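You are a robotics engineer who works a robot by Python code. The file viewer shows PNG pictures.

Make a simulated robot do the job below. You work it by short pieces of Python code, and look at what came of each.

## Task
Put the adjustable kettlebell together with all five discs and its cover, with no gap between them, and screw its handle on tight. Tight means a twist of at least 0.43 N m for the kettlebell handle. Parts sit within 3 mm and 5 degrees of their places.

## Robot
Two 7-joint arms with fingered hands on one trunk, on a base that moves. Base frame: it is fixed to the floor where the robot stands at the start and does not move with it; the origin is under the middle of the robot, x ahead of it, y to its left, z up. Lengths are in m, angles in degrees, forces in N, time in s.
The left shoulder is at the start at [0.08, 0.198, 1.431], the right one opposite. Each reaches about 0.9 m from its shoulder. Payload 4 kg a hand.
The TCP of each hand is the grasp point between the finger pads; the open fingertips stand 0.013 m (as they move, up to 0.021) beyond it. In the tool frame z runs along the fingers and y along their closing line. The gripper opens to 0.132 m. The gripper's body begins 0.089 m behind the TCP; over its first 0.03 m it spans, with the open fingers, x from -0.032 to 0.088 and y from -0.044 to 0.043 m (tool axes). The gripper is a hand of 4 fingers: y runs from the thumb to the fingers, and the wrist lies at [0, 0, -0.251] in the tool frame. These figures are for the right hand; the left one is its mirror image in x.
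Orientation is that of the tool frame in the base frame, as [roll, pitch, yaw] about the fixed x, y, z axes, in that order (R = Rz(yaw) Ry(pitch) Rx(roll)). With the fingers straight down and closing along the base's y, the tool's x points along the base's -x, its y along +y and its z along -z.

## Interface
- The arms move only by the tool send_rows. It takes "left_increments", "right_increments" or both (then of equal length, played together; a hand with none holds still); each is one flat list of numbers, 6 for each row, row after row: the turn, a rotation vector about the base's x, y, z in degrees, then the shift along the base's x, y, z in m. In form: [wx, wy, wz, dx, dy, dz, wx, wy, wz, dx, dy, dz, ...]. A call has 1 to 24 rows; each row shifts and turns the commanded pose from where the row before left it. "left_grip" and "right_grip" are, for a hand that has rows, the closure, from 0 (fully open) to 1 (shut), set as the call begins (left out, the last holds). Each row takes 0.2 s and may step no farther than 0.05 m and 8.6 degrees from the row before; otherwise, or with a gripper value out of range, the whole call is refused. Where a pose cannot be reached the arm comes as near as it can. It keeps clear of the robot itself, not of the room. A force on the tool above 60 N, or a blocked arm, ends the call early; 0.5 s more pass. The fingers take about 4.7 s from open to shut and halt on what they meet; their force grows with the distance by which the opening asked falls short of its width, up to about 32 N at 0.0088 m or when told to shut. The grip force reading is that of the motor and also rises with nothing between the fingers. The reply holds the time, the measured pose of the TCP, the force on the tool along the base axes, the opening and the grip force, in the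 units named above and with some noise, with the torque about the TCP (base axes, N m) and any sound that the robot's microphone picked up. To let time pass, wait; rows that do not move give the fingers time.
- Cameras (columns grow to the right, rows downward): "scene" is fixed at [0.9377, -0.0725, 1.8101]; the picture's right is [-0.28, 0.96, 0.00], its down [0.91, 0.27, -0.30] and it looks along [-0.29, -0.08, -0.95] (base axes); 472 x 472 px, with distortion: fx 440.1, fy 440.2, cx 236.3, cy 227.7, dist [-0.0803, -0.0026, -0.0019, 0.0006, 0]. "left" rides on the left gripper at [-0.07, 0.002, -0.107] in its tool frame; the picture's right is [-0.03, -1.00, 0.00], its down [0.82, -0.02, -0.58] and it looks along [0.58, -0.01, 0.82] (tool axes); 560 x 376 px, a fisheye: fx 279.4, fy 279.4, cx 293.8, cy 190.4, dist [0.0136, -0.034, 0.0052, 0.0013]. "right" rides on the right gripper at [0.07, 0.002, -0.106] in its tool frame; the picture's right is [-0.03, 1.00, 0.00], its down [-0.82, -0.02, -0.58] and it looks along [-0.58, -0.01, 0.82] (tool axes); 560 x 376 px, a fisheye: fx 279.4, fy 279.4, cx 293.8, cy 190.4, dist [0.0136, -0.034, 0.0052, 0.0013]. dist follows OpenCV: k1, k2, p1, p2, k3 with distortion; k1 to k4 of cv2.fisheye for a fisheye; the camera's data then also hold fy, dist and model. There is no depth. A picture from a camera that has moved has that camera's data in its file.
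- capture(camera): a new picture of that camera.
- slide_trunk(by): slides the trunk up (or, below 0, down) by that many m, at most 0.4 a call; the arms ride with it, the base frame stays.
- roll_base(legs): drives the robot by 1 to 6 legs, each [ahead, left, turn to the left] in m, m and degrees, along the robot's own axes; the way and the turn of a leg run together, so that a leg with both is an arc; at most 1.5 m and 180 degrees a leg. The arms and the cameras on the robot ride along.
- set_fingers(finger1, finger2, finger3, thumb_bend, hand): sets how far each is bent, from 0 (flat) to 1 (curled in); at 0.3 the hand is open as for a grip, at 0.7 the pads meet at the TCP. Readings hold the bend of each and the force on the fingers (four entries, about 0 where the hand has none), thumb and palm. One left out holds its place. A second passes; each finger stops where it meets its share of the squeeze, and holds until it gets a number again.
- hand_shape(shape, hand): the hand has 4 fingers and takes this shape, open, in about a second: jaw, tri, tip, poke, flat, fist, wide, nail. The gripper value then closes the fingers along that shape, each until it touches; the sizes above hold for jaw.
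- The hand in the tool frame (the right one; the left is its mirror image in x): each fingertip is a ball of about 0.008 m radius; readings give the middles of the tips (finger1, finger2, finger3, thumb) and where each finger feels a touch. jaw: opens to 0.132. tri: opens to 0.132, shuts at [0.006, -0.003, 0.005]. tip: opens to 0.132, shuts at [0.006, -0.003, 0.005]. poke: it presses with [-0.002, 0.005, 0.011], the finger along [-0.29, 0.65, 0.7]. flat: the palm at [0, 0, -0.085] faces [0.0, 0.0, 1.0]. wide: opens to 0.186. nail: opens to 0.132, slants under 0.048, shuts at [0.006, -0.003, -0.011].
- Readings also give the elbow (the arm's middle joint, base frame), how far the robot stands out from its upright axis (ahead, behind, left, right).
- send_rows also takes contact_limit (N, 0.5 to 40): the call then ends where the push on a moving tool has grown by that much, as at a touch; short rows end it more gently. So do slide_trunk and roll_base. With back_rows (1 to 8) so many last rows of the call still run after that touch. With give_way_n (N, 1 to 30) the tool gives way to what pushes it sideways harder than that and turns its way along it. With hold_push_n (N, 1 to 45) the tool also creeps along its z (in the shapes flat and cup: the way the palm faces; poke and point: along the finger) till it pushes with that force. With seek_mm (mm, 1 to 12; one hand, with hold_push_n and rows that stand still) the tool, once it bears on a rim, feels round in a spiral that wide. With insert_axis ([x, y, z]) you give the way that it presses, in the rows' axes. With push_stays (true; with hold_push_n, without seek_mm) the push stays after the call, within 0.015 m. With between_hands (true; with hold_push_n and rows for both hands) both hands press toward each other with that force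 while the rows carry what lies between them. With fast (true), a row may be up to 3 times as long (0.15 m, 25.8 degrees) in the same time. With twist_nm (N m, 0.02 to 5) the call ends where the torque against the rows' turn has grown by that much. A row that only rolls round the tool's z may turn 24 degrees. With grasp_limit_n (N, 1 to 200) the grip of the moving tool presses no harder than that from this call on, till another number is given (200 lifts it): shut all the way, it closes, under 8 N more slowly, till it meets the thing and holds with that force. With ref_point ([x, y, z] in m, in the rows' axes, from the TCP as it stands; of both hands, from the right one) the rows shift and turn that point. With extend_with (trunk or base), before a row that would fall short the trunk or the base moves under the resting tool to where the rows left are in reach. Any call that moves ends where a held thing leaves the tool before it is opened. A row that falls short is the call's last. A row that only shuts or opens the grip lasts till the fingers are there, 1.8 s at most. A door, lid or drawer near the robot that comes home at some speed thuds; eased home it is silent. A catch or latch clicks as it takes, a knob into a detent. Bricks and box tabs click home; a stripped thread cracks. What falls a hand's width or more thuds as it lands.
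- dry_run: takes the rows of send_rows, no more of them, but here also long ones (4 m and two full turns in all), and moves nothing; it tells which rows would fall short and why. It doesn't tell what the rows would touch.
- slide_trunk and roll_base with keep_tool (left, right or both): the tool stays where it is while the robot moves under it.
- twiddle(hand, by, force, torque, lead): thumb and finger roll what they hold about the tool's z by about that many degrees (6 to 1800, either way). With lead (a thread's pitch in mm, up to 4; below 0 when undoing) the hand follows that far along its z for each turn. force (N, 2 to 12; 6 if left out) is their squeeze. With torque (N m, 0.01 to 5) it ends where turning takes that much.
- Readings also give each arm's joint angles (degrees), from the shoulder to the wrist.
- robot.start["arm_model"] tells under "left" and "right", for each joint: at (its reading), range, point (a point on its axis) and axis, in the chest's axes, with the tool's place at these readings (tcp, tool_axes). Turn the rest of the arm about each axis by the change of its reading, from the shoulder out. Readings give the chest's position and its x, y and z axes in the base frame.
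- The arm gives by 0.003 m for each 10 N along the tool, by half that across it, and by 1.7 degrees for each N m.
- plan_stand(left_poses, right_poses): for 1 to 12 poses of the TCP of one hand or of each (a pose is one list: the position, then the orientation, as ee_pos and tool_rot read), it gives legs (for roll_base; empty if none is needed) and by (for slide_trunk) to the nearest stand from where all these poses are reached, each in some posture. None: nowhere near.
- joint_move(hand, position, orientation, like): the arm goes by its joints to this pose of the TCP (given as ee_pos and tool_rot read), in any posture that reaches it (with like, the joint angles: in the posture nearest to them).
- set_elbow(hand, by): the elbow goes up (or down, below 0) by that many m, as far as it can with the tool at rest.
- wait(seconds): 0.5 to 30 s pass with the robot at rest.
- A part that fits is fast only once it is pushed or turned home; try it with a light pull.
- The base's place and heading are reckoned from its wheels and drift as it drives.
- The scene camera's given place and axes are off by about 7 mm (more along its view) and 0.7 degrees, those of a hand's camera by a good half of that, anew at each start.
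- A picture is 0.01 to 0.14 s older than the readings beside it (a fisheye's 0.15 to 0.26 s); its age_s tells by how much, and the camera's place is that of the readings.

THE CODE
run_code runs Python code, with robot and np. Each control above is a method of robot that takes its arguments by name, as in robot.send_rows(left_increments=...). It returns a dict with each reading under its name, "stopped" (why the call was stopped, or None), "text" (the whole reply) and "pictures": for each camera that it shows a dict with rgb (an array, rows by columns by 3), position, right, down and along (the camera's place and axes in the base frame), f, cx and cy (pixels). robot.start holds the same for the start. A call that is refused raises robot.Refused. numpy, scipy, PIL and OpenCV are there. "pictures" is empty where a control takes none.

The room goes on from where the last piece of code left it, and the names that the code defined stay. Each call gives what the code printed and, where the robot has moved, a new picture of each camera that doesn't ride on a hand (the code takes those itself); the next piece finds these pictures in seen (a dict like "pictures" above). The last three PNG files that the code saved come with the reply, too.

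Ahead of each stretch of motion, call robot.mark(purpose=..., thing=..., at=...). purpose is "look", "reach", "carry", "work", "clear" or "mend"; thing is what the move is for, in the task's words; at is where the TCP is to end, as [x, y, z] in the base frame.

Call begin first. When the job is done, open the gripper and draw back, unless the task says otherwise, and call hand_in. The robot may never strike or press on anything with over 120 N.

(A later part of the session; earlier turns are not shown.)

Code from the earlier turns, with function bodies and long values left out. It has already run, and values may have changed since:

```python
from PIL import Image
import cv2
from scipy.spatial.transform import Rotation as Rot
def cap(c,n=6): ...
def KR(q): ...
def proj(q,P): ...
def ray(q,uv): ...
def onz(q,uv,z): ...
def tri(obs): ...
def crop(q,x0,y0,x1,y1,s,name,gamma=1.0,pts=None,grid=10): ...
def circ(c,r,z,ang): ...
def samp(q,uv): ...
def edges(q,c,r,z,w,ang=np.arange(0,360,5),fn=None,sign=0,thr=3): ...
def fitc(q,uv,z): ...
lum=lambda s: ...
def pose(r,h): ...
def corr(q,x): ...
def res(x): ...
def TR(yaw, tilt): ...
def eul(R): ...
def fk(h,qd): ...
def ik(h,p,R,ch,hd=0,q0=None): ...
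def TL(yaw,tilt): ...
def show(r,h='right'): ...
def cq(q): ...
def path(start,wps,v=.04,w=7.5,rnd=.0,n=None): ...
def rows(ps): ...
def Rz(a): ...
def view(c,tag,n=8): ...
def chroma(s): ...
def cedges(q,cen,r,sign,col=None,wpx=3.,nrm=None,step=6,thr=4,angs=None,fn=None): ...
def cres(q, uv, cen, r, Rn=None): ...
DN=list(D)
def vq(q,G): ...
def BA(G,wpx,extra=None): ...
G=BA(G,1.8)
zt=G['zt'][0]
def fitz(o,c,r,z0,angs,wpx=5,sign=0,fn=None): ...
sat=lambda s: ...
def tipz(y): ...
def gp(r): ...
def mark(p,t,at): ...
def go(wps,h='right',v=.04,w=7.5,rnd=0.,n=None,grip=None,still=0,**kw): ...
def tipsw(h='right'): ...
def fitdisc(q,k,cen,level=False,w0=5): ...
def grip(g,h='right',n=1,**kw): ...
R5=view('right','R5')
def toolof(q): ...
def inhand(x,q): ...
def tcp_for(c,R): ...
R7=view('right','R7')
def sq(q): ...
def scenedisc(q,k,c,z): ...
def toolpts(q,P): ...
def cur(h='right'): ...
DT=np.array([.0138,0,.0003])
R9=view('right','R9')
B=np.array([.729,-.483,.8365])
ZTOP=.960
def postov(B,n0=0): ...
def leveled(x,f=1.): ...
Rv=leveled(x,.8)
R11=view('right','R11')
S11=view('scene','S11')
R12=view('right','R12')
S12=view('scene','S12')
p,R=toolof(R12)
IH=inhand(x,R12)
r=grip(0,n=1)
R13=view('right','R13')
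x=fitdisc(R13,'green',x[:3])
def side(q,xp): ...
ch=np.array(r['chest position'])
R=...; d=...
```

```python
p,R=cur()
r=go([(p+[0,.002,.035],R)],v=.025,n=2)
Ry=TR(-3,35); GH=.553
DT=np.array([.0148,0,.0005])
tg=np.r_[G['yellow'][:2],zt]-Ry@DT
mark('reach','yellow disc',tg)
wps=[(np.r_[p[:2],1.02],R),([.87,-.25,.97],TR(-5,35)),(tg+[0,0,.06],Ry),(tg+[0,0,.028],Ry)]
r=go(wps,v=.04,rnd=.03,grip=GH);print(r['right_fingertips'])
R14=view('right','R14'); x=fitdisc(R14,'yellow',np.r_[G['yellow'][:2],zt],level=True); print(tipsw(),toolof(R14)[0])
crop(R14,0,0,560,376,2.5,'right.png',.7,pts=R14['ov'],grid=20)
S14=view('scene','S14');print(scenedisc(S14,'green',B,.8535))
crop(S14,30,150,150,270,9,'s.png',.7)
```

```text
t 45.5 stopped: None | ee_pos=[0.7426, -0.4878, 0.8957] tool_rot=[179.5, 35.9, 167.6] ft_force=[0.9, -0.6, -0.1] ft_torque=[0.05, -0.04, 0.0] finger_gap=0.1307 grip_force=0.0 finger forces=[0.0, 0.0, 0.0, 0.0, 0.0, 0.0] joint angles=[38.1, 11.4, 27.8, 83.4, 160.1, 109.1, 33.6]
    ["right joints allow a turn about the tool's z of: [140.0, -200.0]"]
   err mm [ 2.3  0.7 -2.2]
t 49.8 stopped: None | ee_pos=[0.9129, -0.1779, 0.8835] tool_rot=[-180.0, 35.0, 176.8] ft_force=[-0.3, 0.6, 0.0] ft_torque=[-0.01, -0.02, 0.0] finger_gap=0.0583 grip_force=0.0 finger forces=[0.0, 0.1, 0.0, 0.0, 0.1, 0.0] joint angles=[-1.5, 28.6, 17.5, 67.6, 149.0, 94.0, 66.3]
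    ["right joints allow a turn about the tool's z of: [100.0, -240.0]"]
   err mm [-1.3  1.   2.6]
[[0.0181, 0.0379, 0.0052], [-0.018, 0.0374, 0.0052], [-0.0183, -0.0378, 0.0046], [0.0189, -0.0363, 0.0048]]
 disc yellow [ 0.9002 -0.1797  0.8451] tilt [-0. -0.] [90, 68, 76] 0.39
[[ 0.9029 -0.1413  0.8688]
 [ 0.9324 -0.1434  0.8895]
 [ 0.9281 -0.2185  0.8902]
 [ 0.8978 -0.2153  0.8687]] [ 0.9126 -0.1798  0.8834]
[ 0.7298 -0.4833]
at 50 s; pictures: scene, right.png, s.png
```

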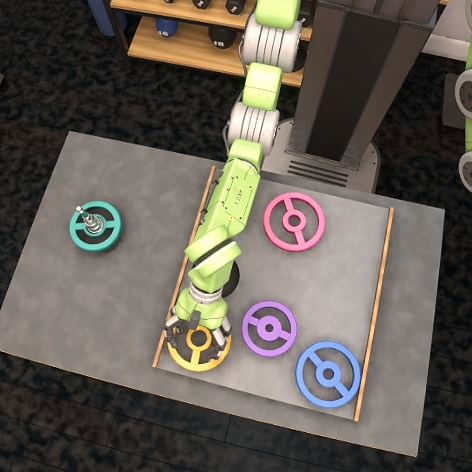

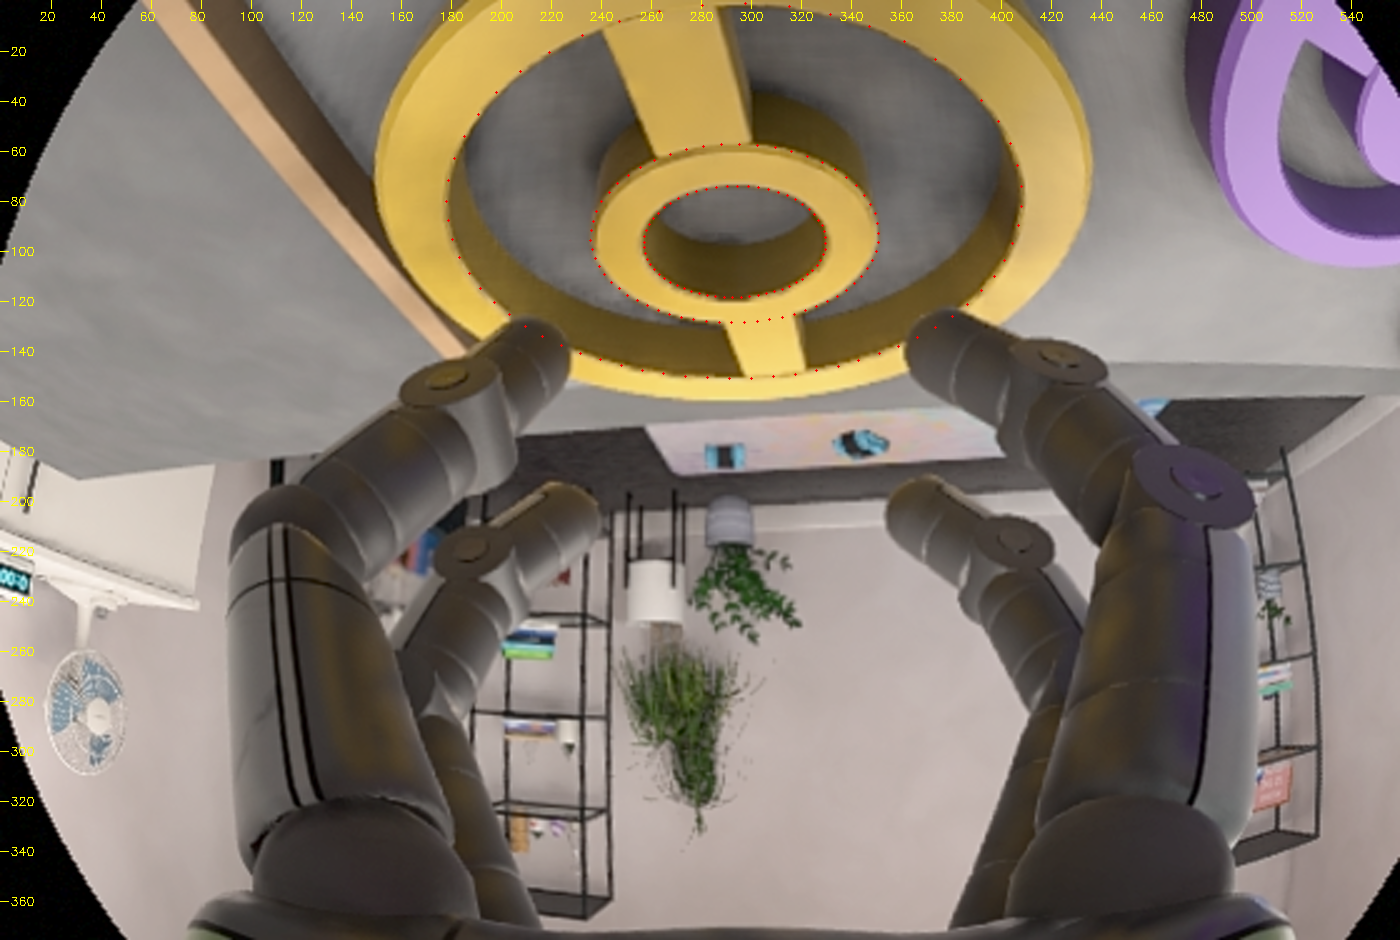

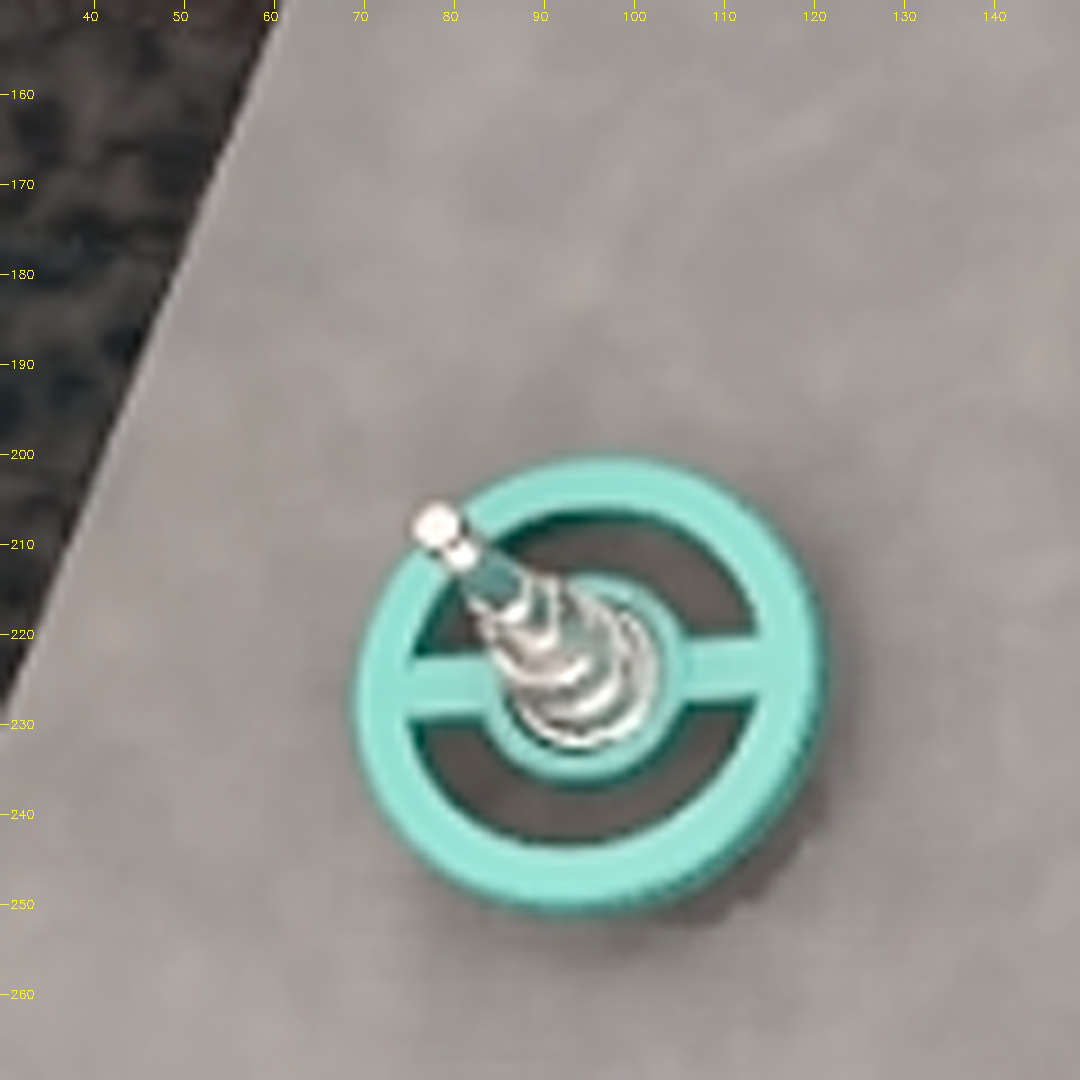

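```python
for k,ri,rw in zip(DN,(.0207,.0176,.0146,.0117,.0087),(.046,.054,.057,.054,.046)): G[k][2:]=ri,rw
G['rh'][0]=.0267
x=fitdisc(R14,'yellow',x[:3]);x=fitdisc(R14,'yellow',x[:3],level=True)
tg=x[:3]-Ry@(DT+[0,.0005,0])
r=go([(tg,Ry)],v=.008,contact_limit=6)
R15=view('right','R15'); x=fitdisc(R15,'yellow',x[:3]); print(inhand(x,R15))
crop(R15,80,0,520,260,3,'right.png',.7,pts=R15['ov'],grid=20)
```

```text
disc yellow [ 0.9014 -0.1798  0.8442] tilt [-0.15  0.04] [90, 73, 76] 0.19
 disc yellow [ 0.9014 -0.1798  0.8442] tilt [-0.  0.] [90, 72, 76] 0.2
t 51.6 stopped: None | ee_pos=[0.9135, -0.1792, 0.8531] tool_rot=[179.8, 35.4, 177.1] ft_force=[0.4, -0.6, 3.6] ft_torque=[0.13, -0.02, 0.01] finger_gap=0.058 grip_force=0.1 finger forces=[3.0, 0.0, 0.0, 0.1, 0.2, 0.0] joint angles=[-1.1, 27.8, 15.0, 66.7, 152.0, 88.1, 68.2]
    ['right_touch: [[0.023, 0.037, 0.0125], -, -, -]', "right joints allow a turn about the tool's z of: [100.0, -240.0]"]
   err mm [ 0.4  1.7 -0. ]
 disc yellow [ 0.9003 -0.1774  0.8466] tilt [ 0.23 -0.14] [90, 64, 69] 0.26
(array([0.0149, 0.0023, 0.0019]), array([-0.5776,  0.0014, -0.8163]))
at 52 s; pictures: scene, right.png
```

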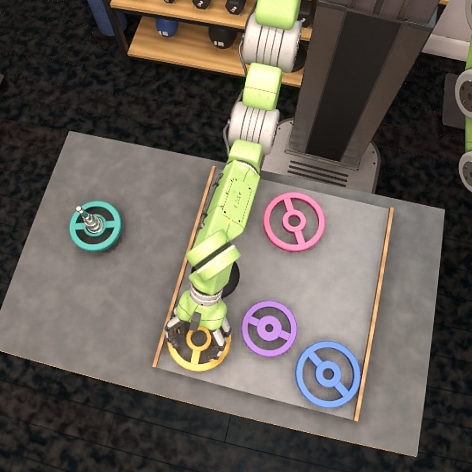

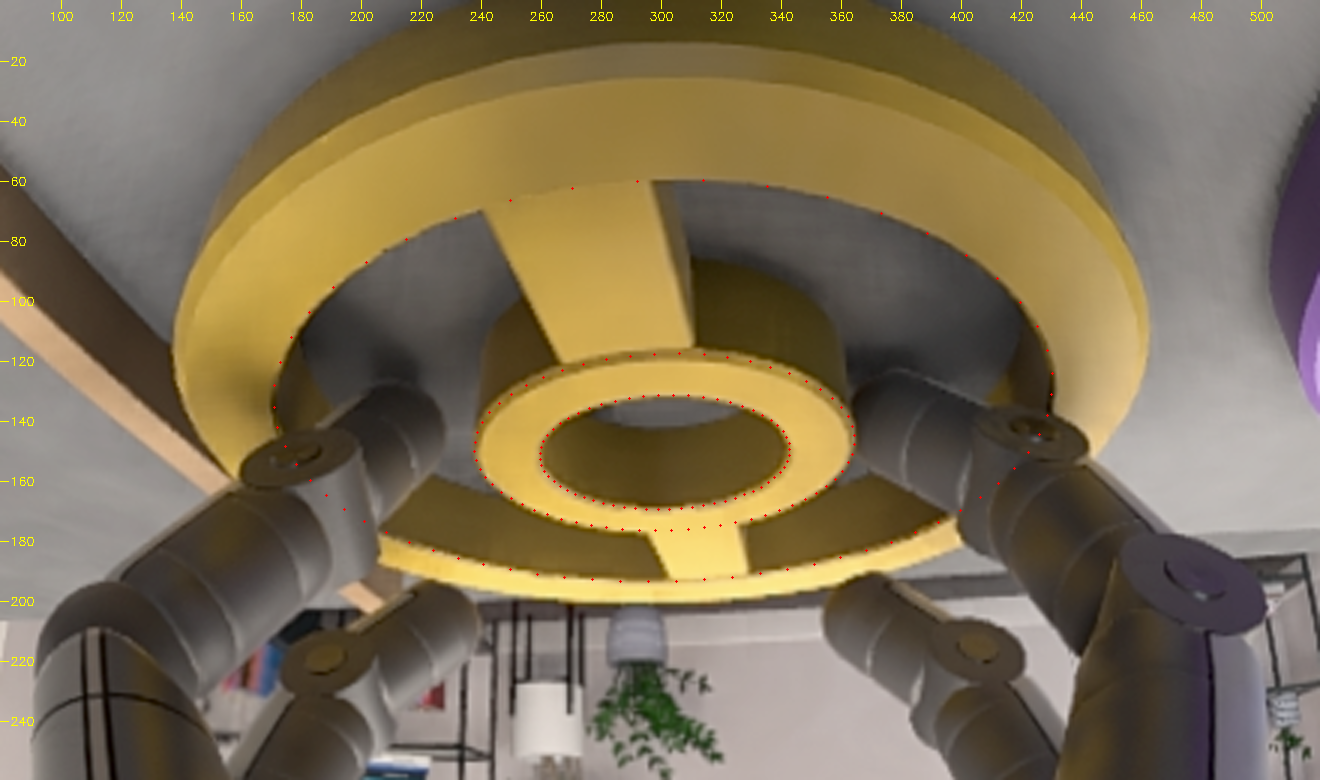

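```python
r=grip(1,n=2)
mark('carry','yellow disc',B+[.012,0,.04])
p,R=cur(); r=go([(p+[0,.002,.02],R)],v=.01); print(r['right_fingertips'])
R16=view('right','R16');p,R=cur(); x=fitdisc(R16,'yellow',p+R@DT,w0=8); IH=inhand(x,R16);print(IH)
crop(R16,80,0,520,260,3,'right.png',.7,pts=R16['ov'],grid=20)
```

```text
t 54.3 stopped: None | ee_pos=[0.9143, -0.1803, 0.8535] tool_rot=[179.6, 35.5, 177.0] ft_force=[0.8, -0.3, 2.3] ft_torque=[0.11, 0.05, -0.05] finger_gap=0.0294 grip_force=31.7 finger forces=[31.5, 0.0, 0.1, 0.0, 30.2, 0.0] joint angles=[-1.1, 27.8, 15.0, 66.7, 152.0, 88.0, 68.3]
    ['left_mean force: [0.0, -0.06, -0.08]', 'right_mean force: [0.17, 0.49, 3.71]', 'right_touch: [[0.0193, 0.029, 0.0048], -, -, [0.0182, -0.025, 0.0047]]', "right joints allow a turn about the tool's z of: [100.0, -240.0]"]
[[0.0178, 0.0323, 0.0041], [-0.0178, 0.0047, 0.0043], [-0.018, -0.0042, 0.0029], [0.0187, -0.029, 0.0041]] [0.55, 0.72, 0.72, 0.57]
t 55.6 stopped: None | ee_pos=[0.912, -0.1795, 0.8711] tool_rot=[179.7, 35.1, 177.1] ft_force=[0.4, 0.4, -7.2] ft_torque=[-0.02, -0.04, 0.01] finger_gap=0.0294 grip_force=31.8 finger forces=[29.9, 0.1, 0.0, 0.0, 29.9, 0.1] joint angles=[-1.3, 27.8, 16.8, 67.7, 150.3, 91.8, 66.8]
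    ['right_touch: [[0.0187, 0.0283, 0.0037], -, -, [0.0199, -0.0238, 0.0048]]', "right joints allow a turn about the tool's z of: [100.0, -240.0]"]
   err mm [-2.3 -1.2 -2.4]
[[0.018, 0.0322, 0.0047], [-0.0178, 0.0047, 0.0043], [-0.018, -0.0042, 0.0029], [0.0189, -0.0292, 0.0051]]
 disc yellow [ 0.9    -0.1777  0.8625] tilt [0.22 1.56] [90, 56, 62] 0.31
(array([0.0157, 0.0015, 0.0007]), array([-0.5977, -0.0003, -0.8018]))
at 56 s; pictures: scene, right.png
```

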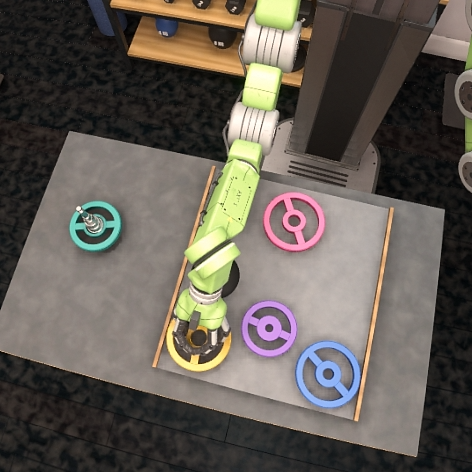

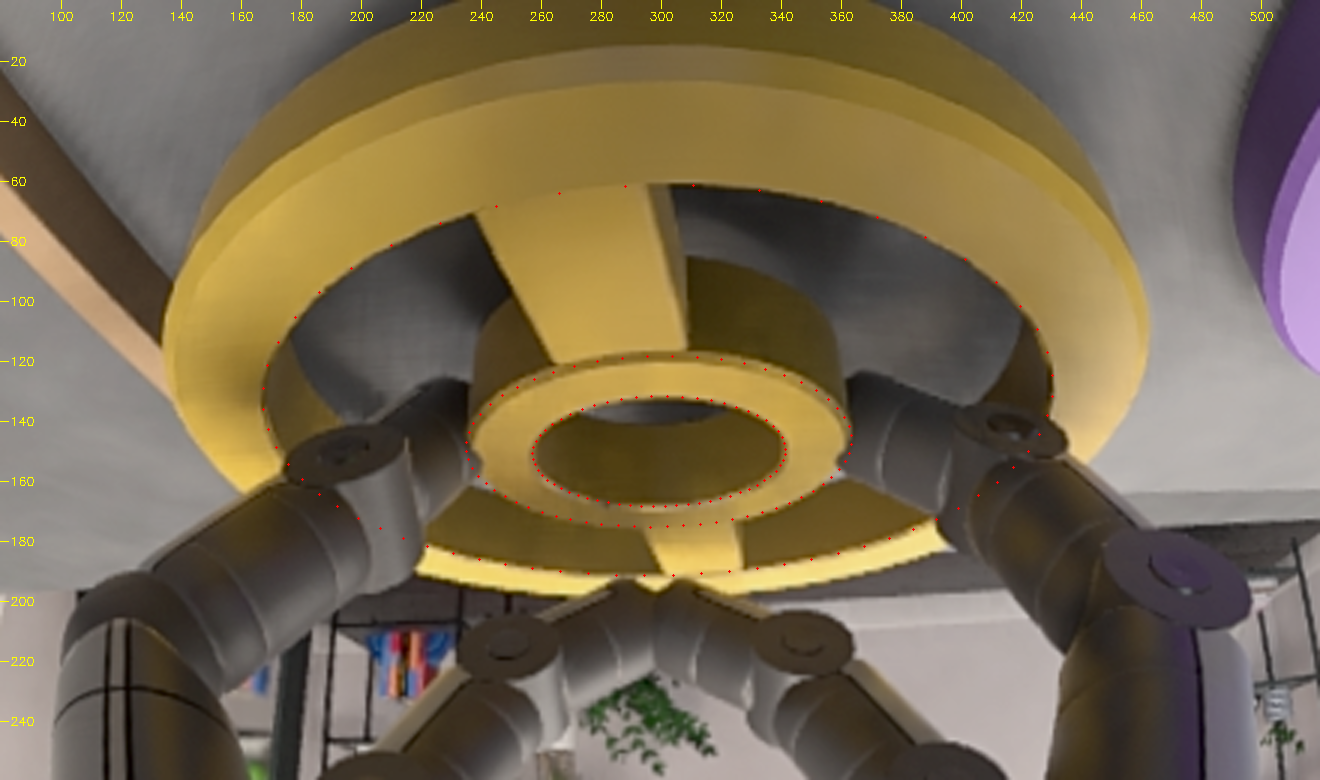

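```python
B=np.array([.7287,-.4835,.838])
def levelR(yaw):
    R=TR(yaw,35); n=R@IH[1]; ax=np.cross(n,[0,0,1]); return Rot.from_rotvec(ax).as_matrix()@R
def look(k,tag,n0=0,box=(130,0,470,376)):
    global x,IH
    q=view('right','R'+tag);s_=view('scene','S'+tag);p,R=toolof(q); x=fitdisc(q,k,p+R@IH[0]); IH=inhand(x,q);print(IH)
    crop(q,*box,3.2,'right.png',.7,pts=np.r_[q['ov'],proj(cq(q),postov(B,n0))],grid=20)
    crop(s_,30,150,150,270,8,'s.png',.7,pts=proj(sq(s_),[[*B[:2],ZTOP]]))
    print('scene',scenedisc(s_,k,x,x[2])); return q
Rp=levelR(-22)
wps=[(tcp_for([.888,-.195,.93],levelR(-5)),levelR(-5)),(tcp_for([.83,-.30,1.003],levelR(-12)),levelR(-12)),(tcp_for([.75,-.445,1.003],levelR(-20)),levelR(-20)),(tcp_for([*B[:2],.992],Rp),Rp)]
r=go(wps,v=.033,rnd=.03)
q=look('yellow','17',1)
```

```text
t 59.7 stopped: None | ee_pos=[0.7397, -0.4882, 1.0003] tool_rot=[-180.0, 36.6, 157.8] ft_force=[0.1, 0.2, -7.6] ft_torque=[-0.06, -0.07, -0.02] finger_gap=0.0294 grip_force=31.7 finger forces=[29.8, 0.0, 0.1, 0.1, 29.9, 0.1] joint angles=[35.1, 14.2, 38.3, 85.4, 142.7, 127.0, 36.2]
    ['right_touch: [[0.0188, 0.0278, 0.0044], -, -, [0.0194, -0.0248, 0.0052]]', "right joints allow a turn about the tool's z of: [140.0, -210.0]"]
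   err mm [ 0.3  1.2 -1.6]
 disc yellow [ 0.7274 -0.4838  0.9916] tilt [0.21 0.41] [90, 55, 63] 0.27
(array([0.0158, 0.0015, 0.0005]), array([-0.6021,  0.0001, -0.7984]))
scene [ 0.7295 -0.4827]
at 60 s; pictures: scene, right.png, s.png
```

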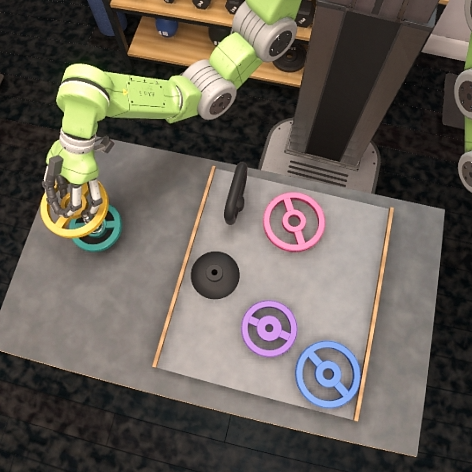

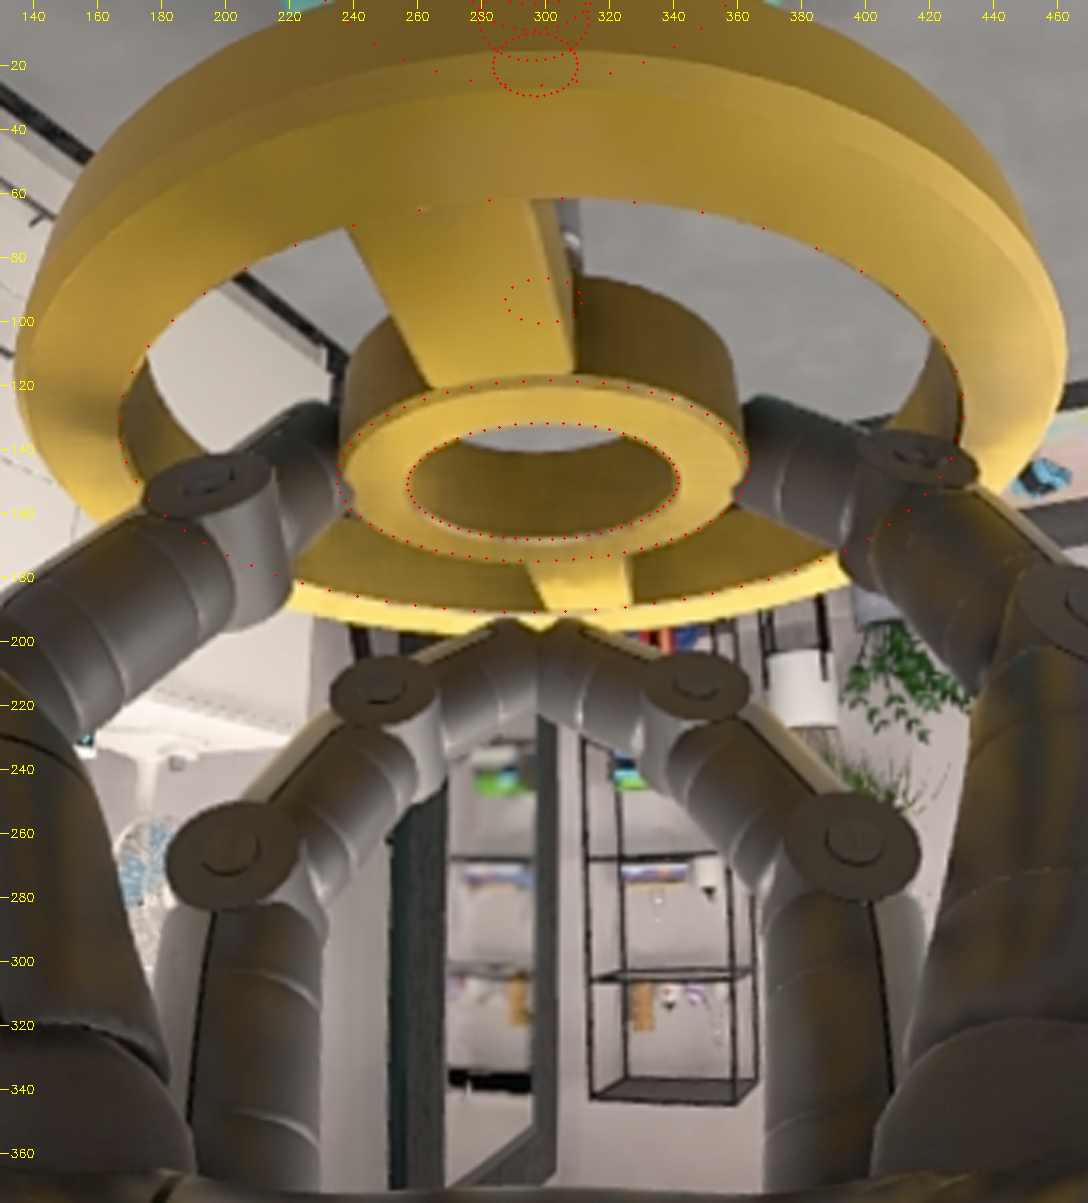

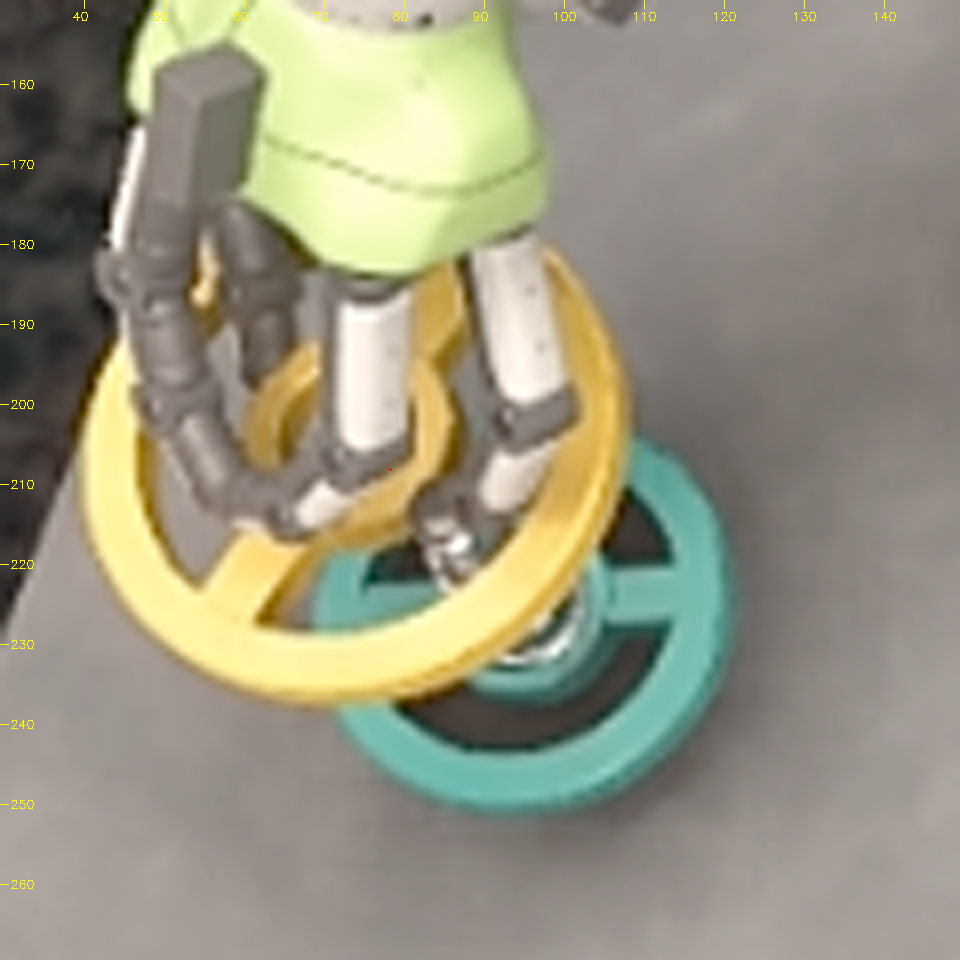

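```python
p,R=cur()
r=go([(p+[.0002,-.001,.898-x[2]],R)],v=.02)
q=look('yellow','18',2)
```

```text
t 61.6 stopped: None | ee_pos=[0.7394, -0.4884, 0.9072] tool_rot=[-180.0, 36.6, 157.8] ft_force=[0.0, 0.3, -9.1] ft_torque=[-0.05, -0.05, 0.02] finger_gap=0.0293 grip_force=31.9 finger forces=[29.8, 0.1, 0.1, 0.0, 29.7, 0.0] joint angles=[35.0, 9.5, 28.4, 87.6, 152.7, 108.7, 44.9]
    ['right_touch: [[0.0188, 0.0283, 0.0044], -, -, [0.0184, -0.0237, 0.0044]]', "right joints allow a turn about the tool's z of: [120.0, -220.0]"]
   err mm [ 0.9  2.5 -0.7]
 disc yellow [ 0.7287 -0.4828  0.8987] tilt [-0.21  0.11] [75, 54, 60] 0.28
(array([0.0155, 0.0015, 0.0005]), array([-0.5962,  0.0048, -0.8028]))
scene [ 0.7305 -0.482 ]
at 62 s; pictures: scene, right.png, s.png
```

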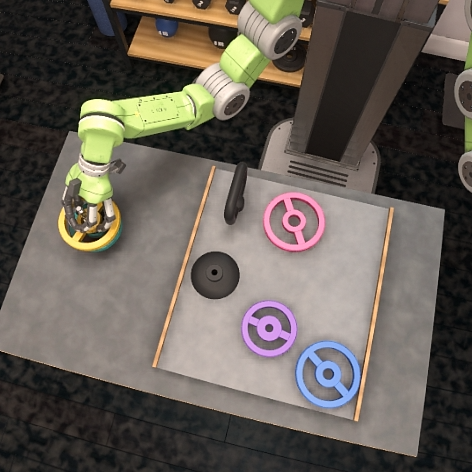

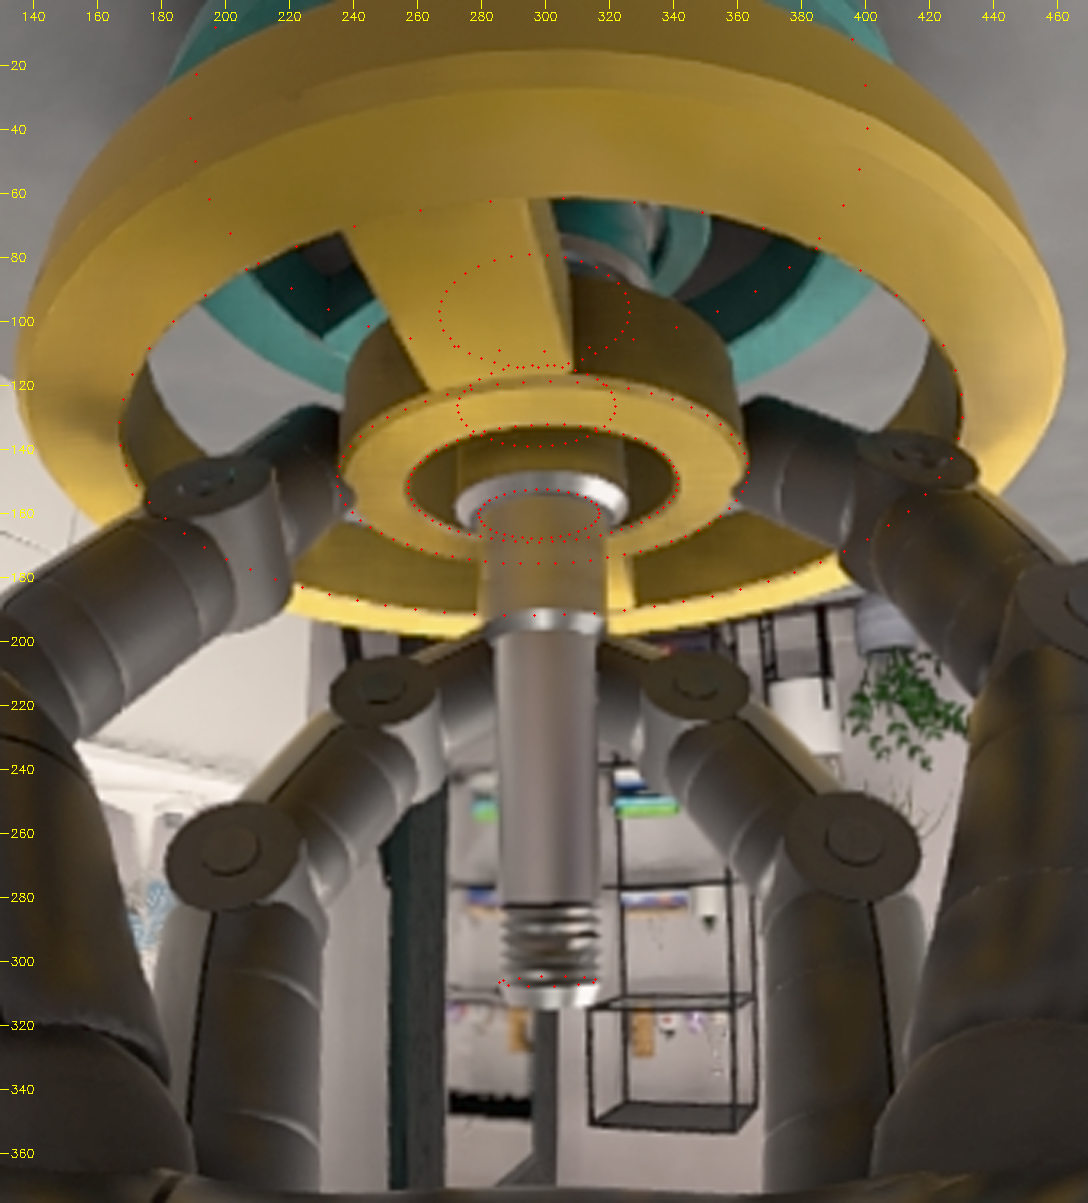

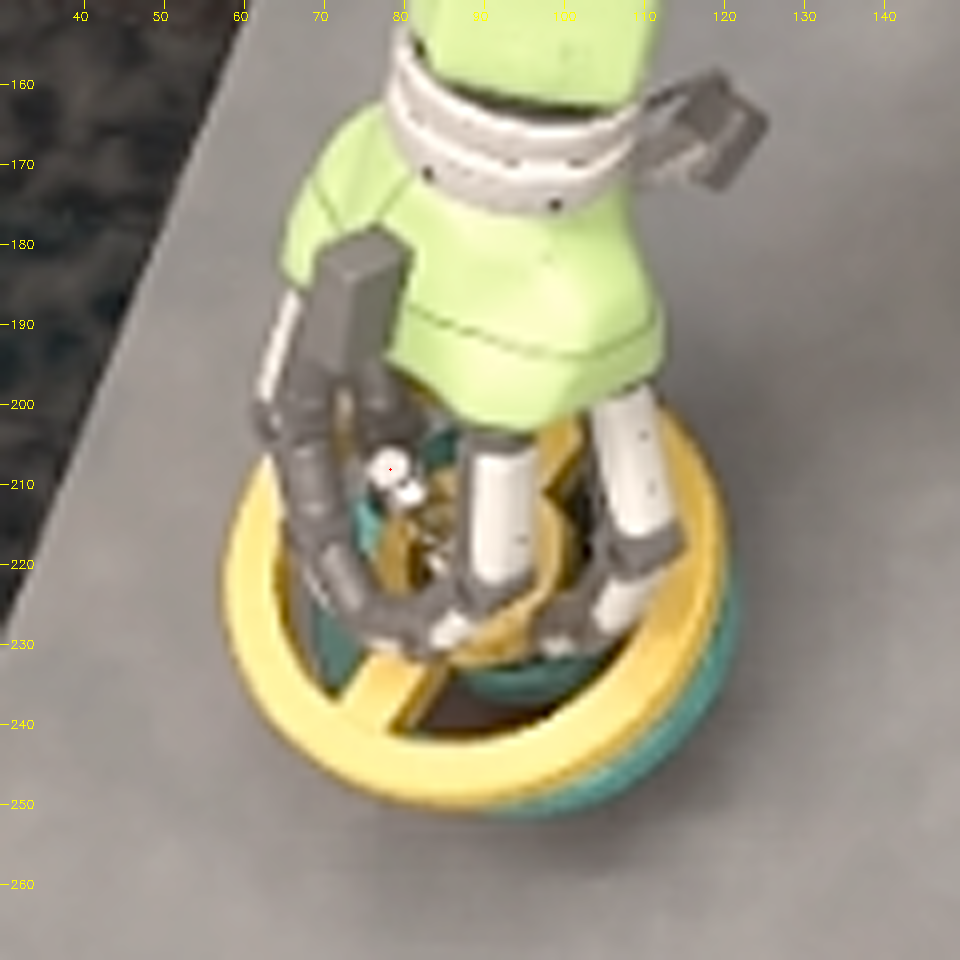

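```python
p,R=cur(); d=np.array([-.0004,-.0004,0])
r=go([(p+d+[0,0,-.033],R)],v=.005,contact_limit=12)
q=look('yellow','19',2)
```

```text
t 63.9 stopped: None | ee_pos=[0.7386, -0.4893, 0.8796] tool_rot=[179.9, 36.7, 157.6] ft_force=[-2.1, 1.8, 4.0] ft_torque=[0.11, 0.05, -0.03] finger_gap=0.0293 grip_force=31.9 finger forces=[30.6, 0.1, 0.0, 0.1, 30.3, 0.1] joint angles=[35.2, 8.8, 25.6, 86.9, 155.7, 102.8, 47.1]
    ['right_touch: [[0.0189, 0.029, 0.0043], -, -, [0.0177, -0.0237, 0.0045]]', "right joints allow a turn about the tool's z of: [120.0, -220.0]"]
   err mm [-0.4 -0.1  4.3]
 disc yellow [ 0.7288 -0.483   0.8721] tilt [0.22 0.57] [56, 64, 58] 0.28
(array([0.0148, 0.0016, 0.0002]), array([-0.6054,  0.0026, -0.796 ]))
scene [ 0.7296 -0.4822]
at 64 s; pictures: scene, right.png, s.png
```

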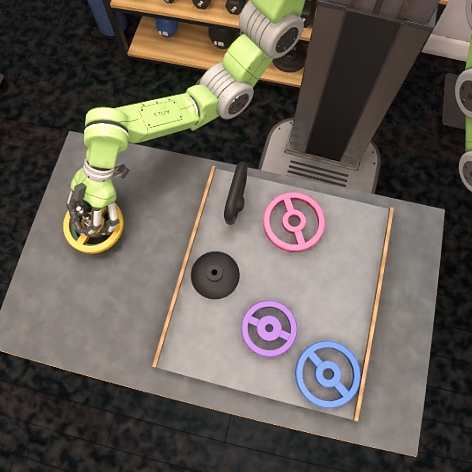

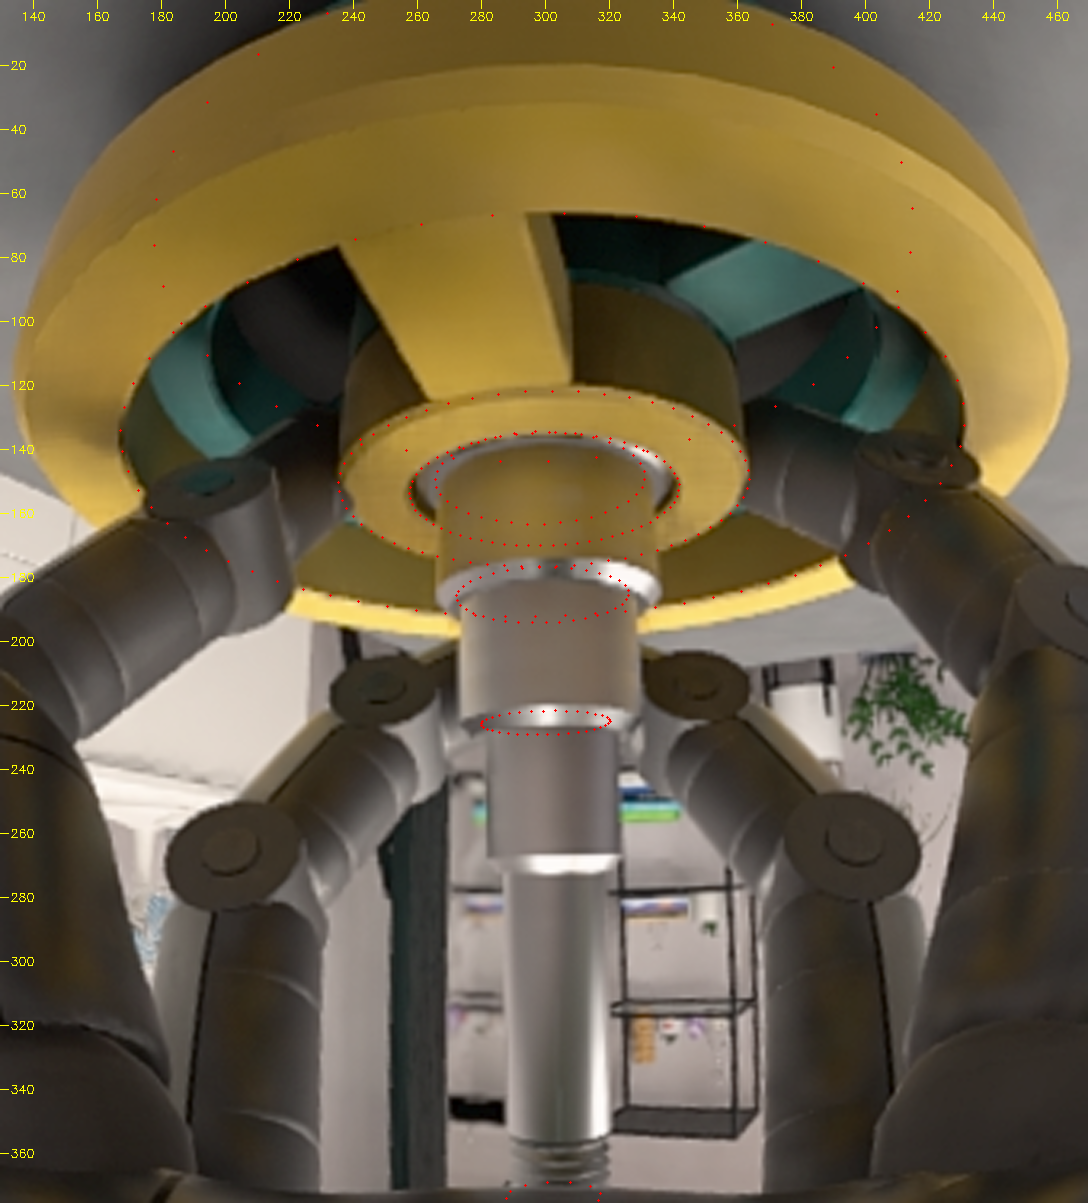

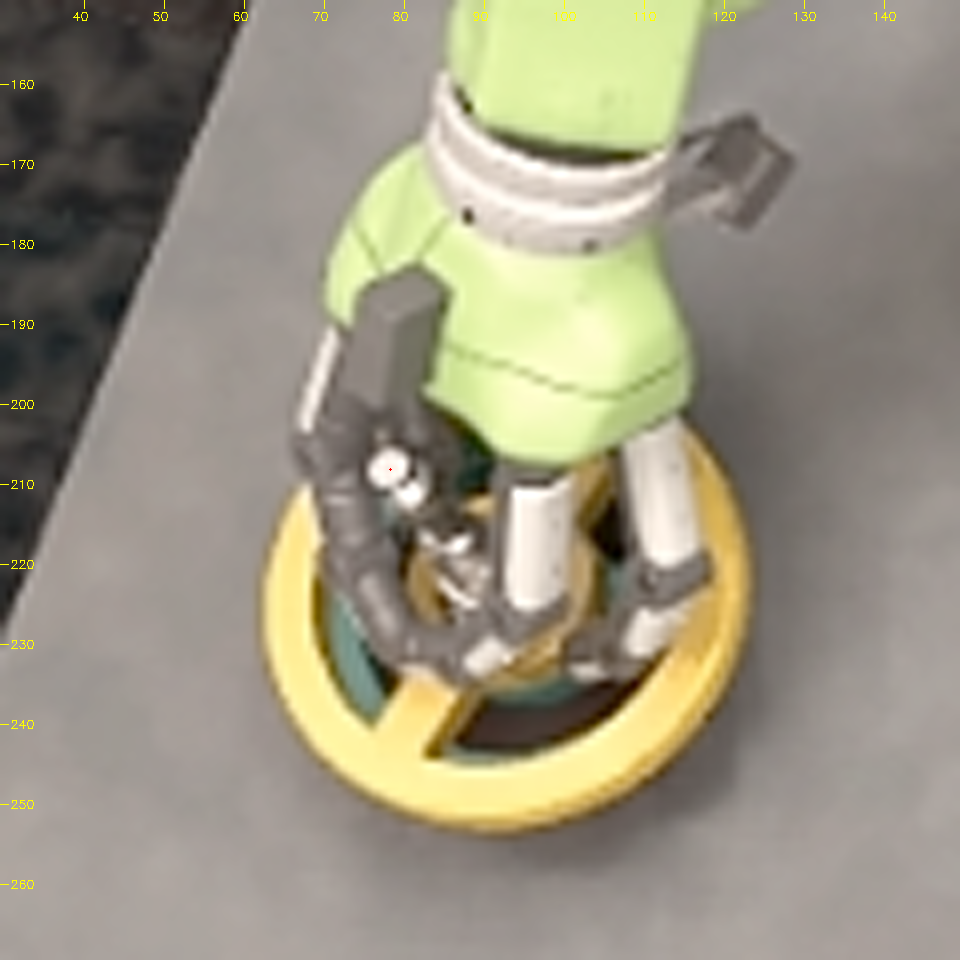

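```python
mark('clear','yellow disc',cur()[0]+[0,0,.12])
GH=.545
r=grip(GH)
p,R=cur()
Rk=TR(12,35); DT=np.array([.0152,0,.0012])
tg=np.r_[G['pink'][:2],zt]-Rk@DT
wps=[(np.r_[p[:2],1.018],R),([.625,-.085,1.005],TR(8,35)),(tg+[0,0,.085],Rk),(tg+[0,0,.028],Rk)]
ps=path(cur(),wps,v=.042,rnd=.03);print(len(ps)); t=robot.dry_run(right_increments=rows(ps))['text'];print(t)
assert t.startswith('every row') and max(r['right_finger forces'])<5
mark('reach','pink disc',tg)
r=go(wps,v=.042,rnd=.03);print(r['right_fingertips'])
q=view('right','R20'); x=fitdisc(q,'pink',np.r_[G['pink'][:2],zt],level=True)
crop(q,0,0,560,376,2.5,'right.png',.7,pts=q['ov'],grid=20)
S20=view('scene','S20');print(scenedisc(S20,'yellow',B,.871))
crop(S20,30,150,150,270,8,'s.png',.7)
```

```text
t 68.2 stopped: None | ee_pos=[0.7384, -0.4888, 0.8799] tool_rot=[179.7, 36.2, 157.7] ft_force=[0.7, 0.4, 0.0] ft_torque=[-0.02, 0.0, 0.02] finger_gap=0.0602 grip_force=0.0 finger forces=[0.0, 0.0, 0.0, 0.0, 0.1, 0.1] joint angles=[35.1, 8.8, 25.9, 86.9, 155.2, 103.7, 46.8]
    ['left_mean force: [0.08, 0.09, -0.01]', 'right_mean force: [-0.04, -0.11, -0.88]', "right joints allow a turn about the tool's z of: [120.0, -220.0]"]
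[[0.0173, 0.0384, 0.0053], [-0.0182, 0.0375, 0.004], [-0.0177, -0.0384, 0.0047], [0.0178, -0.037, 0.0056]] [0.52, 0.52, 0.52, 0.52]
20
every row is in reach
right fingertips at the last pose, as now bent (base frame): [[0.583, -0.011, 0.862], [0.612, -0.005, 0.883], [0.628, -0.079, 0.883], [0.599, -0.085, 0.862]]
t 72.5 stopped: None | ee_pos=[0.6021, -0.0456, 0.8785] tool_rot=[-179.8, 35.3, -167.7] ft_force=[-0.7, 0.1, 0.3] ft_torque=[-0.01, 0.04, -0.02] finger_gap=0.0602 grip_force=0.0 finger forces=[0.0, 0.0, 0.0, 0.0, 0.0, 0.1] joint angles=[-27.3, -21.3, 23.4, 127.6, 131.6, 117.2, 62.3]
    ["right joints allow a turn about the tool's z of: [110.0, -240.0]"]
   err mm [ 0.1 -0.6 -3.2]
[[0.0173, 0.0384, 0.0053], [-0.0182, 0.0375, 0.004], [-0.0177, -0.0384, 0.0047], [0.0178, -0.037, 0.0056]]
 disc pink [ 0.5898 -0.0476  0.8433] tilt [-0.  0.] [90, 62, 72] 0.21
[ 0.7286 -0.4831]
at 72 s; pictures: scene, right.png, s.png
```

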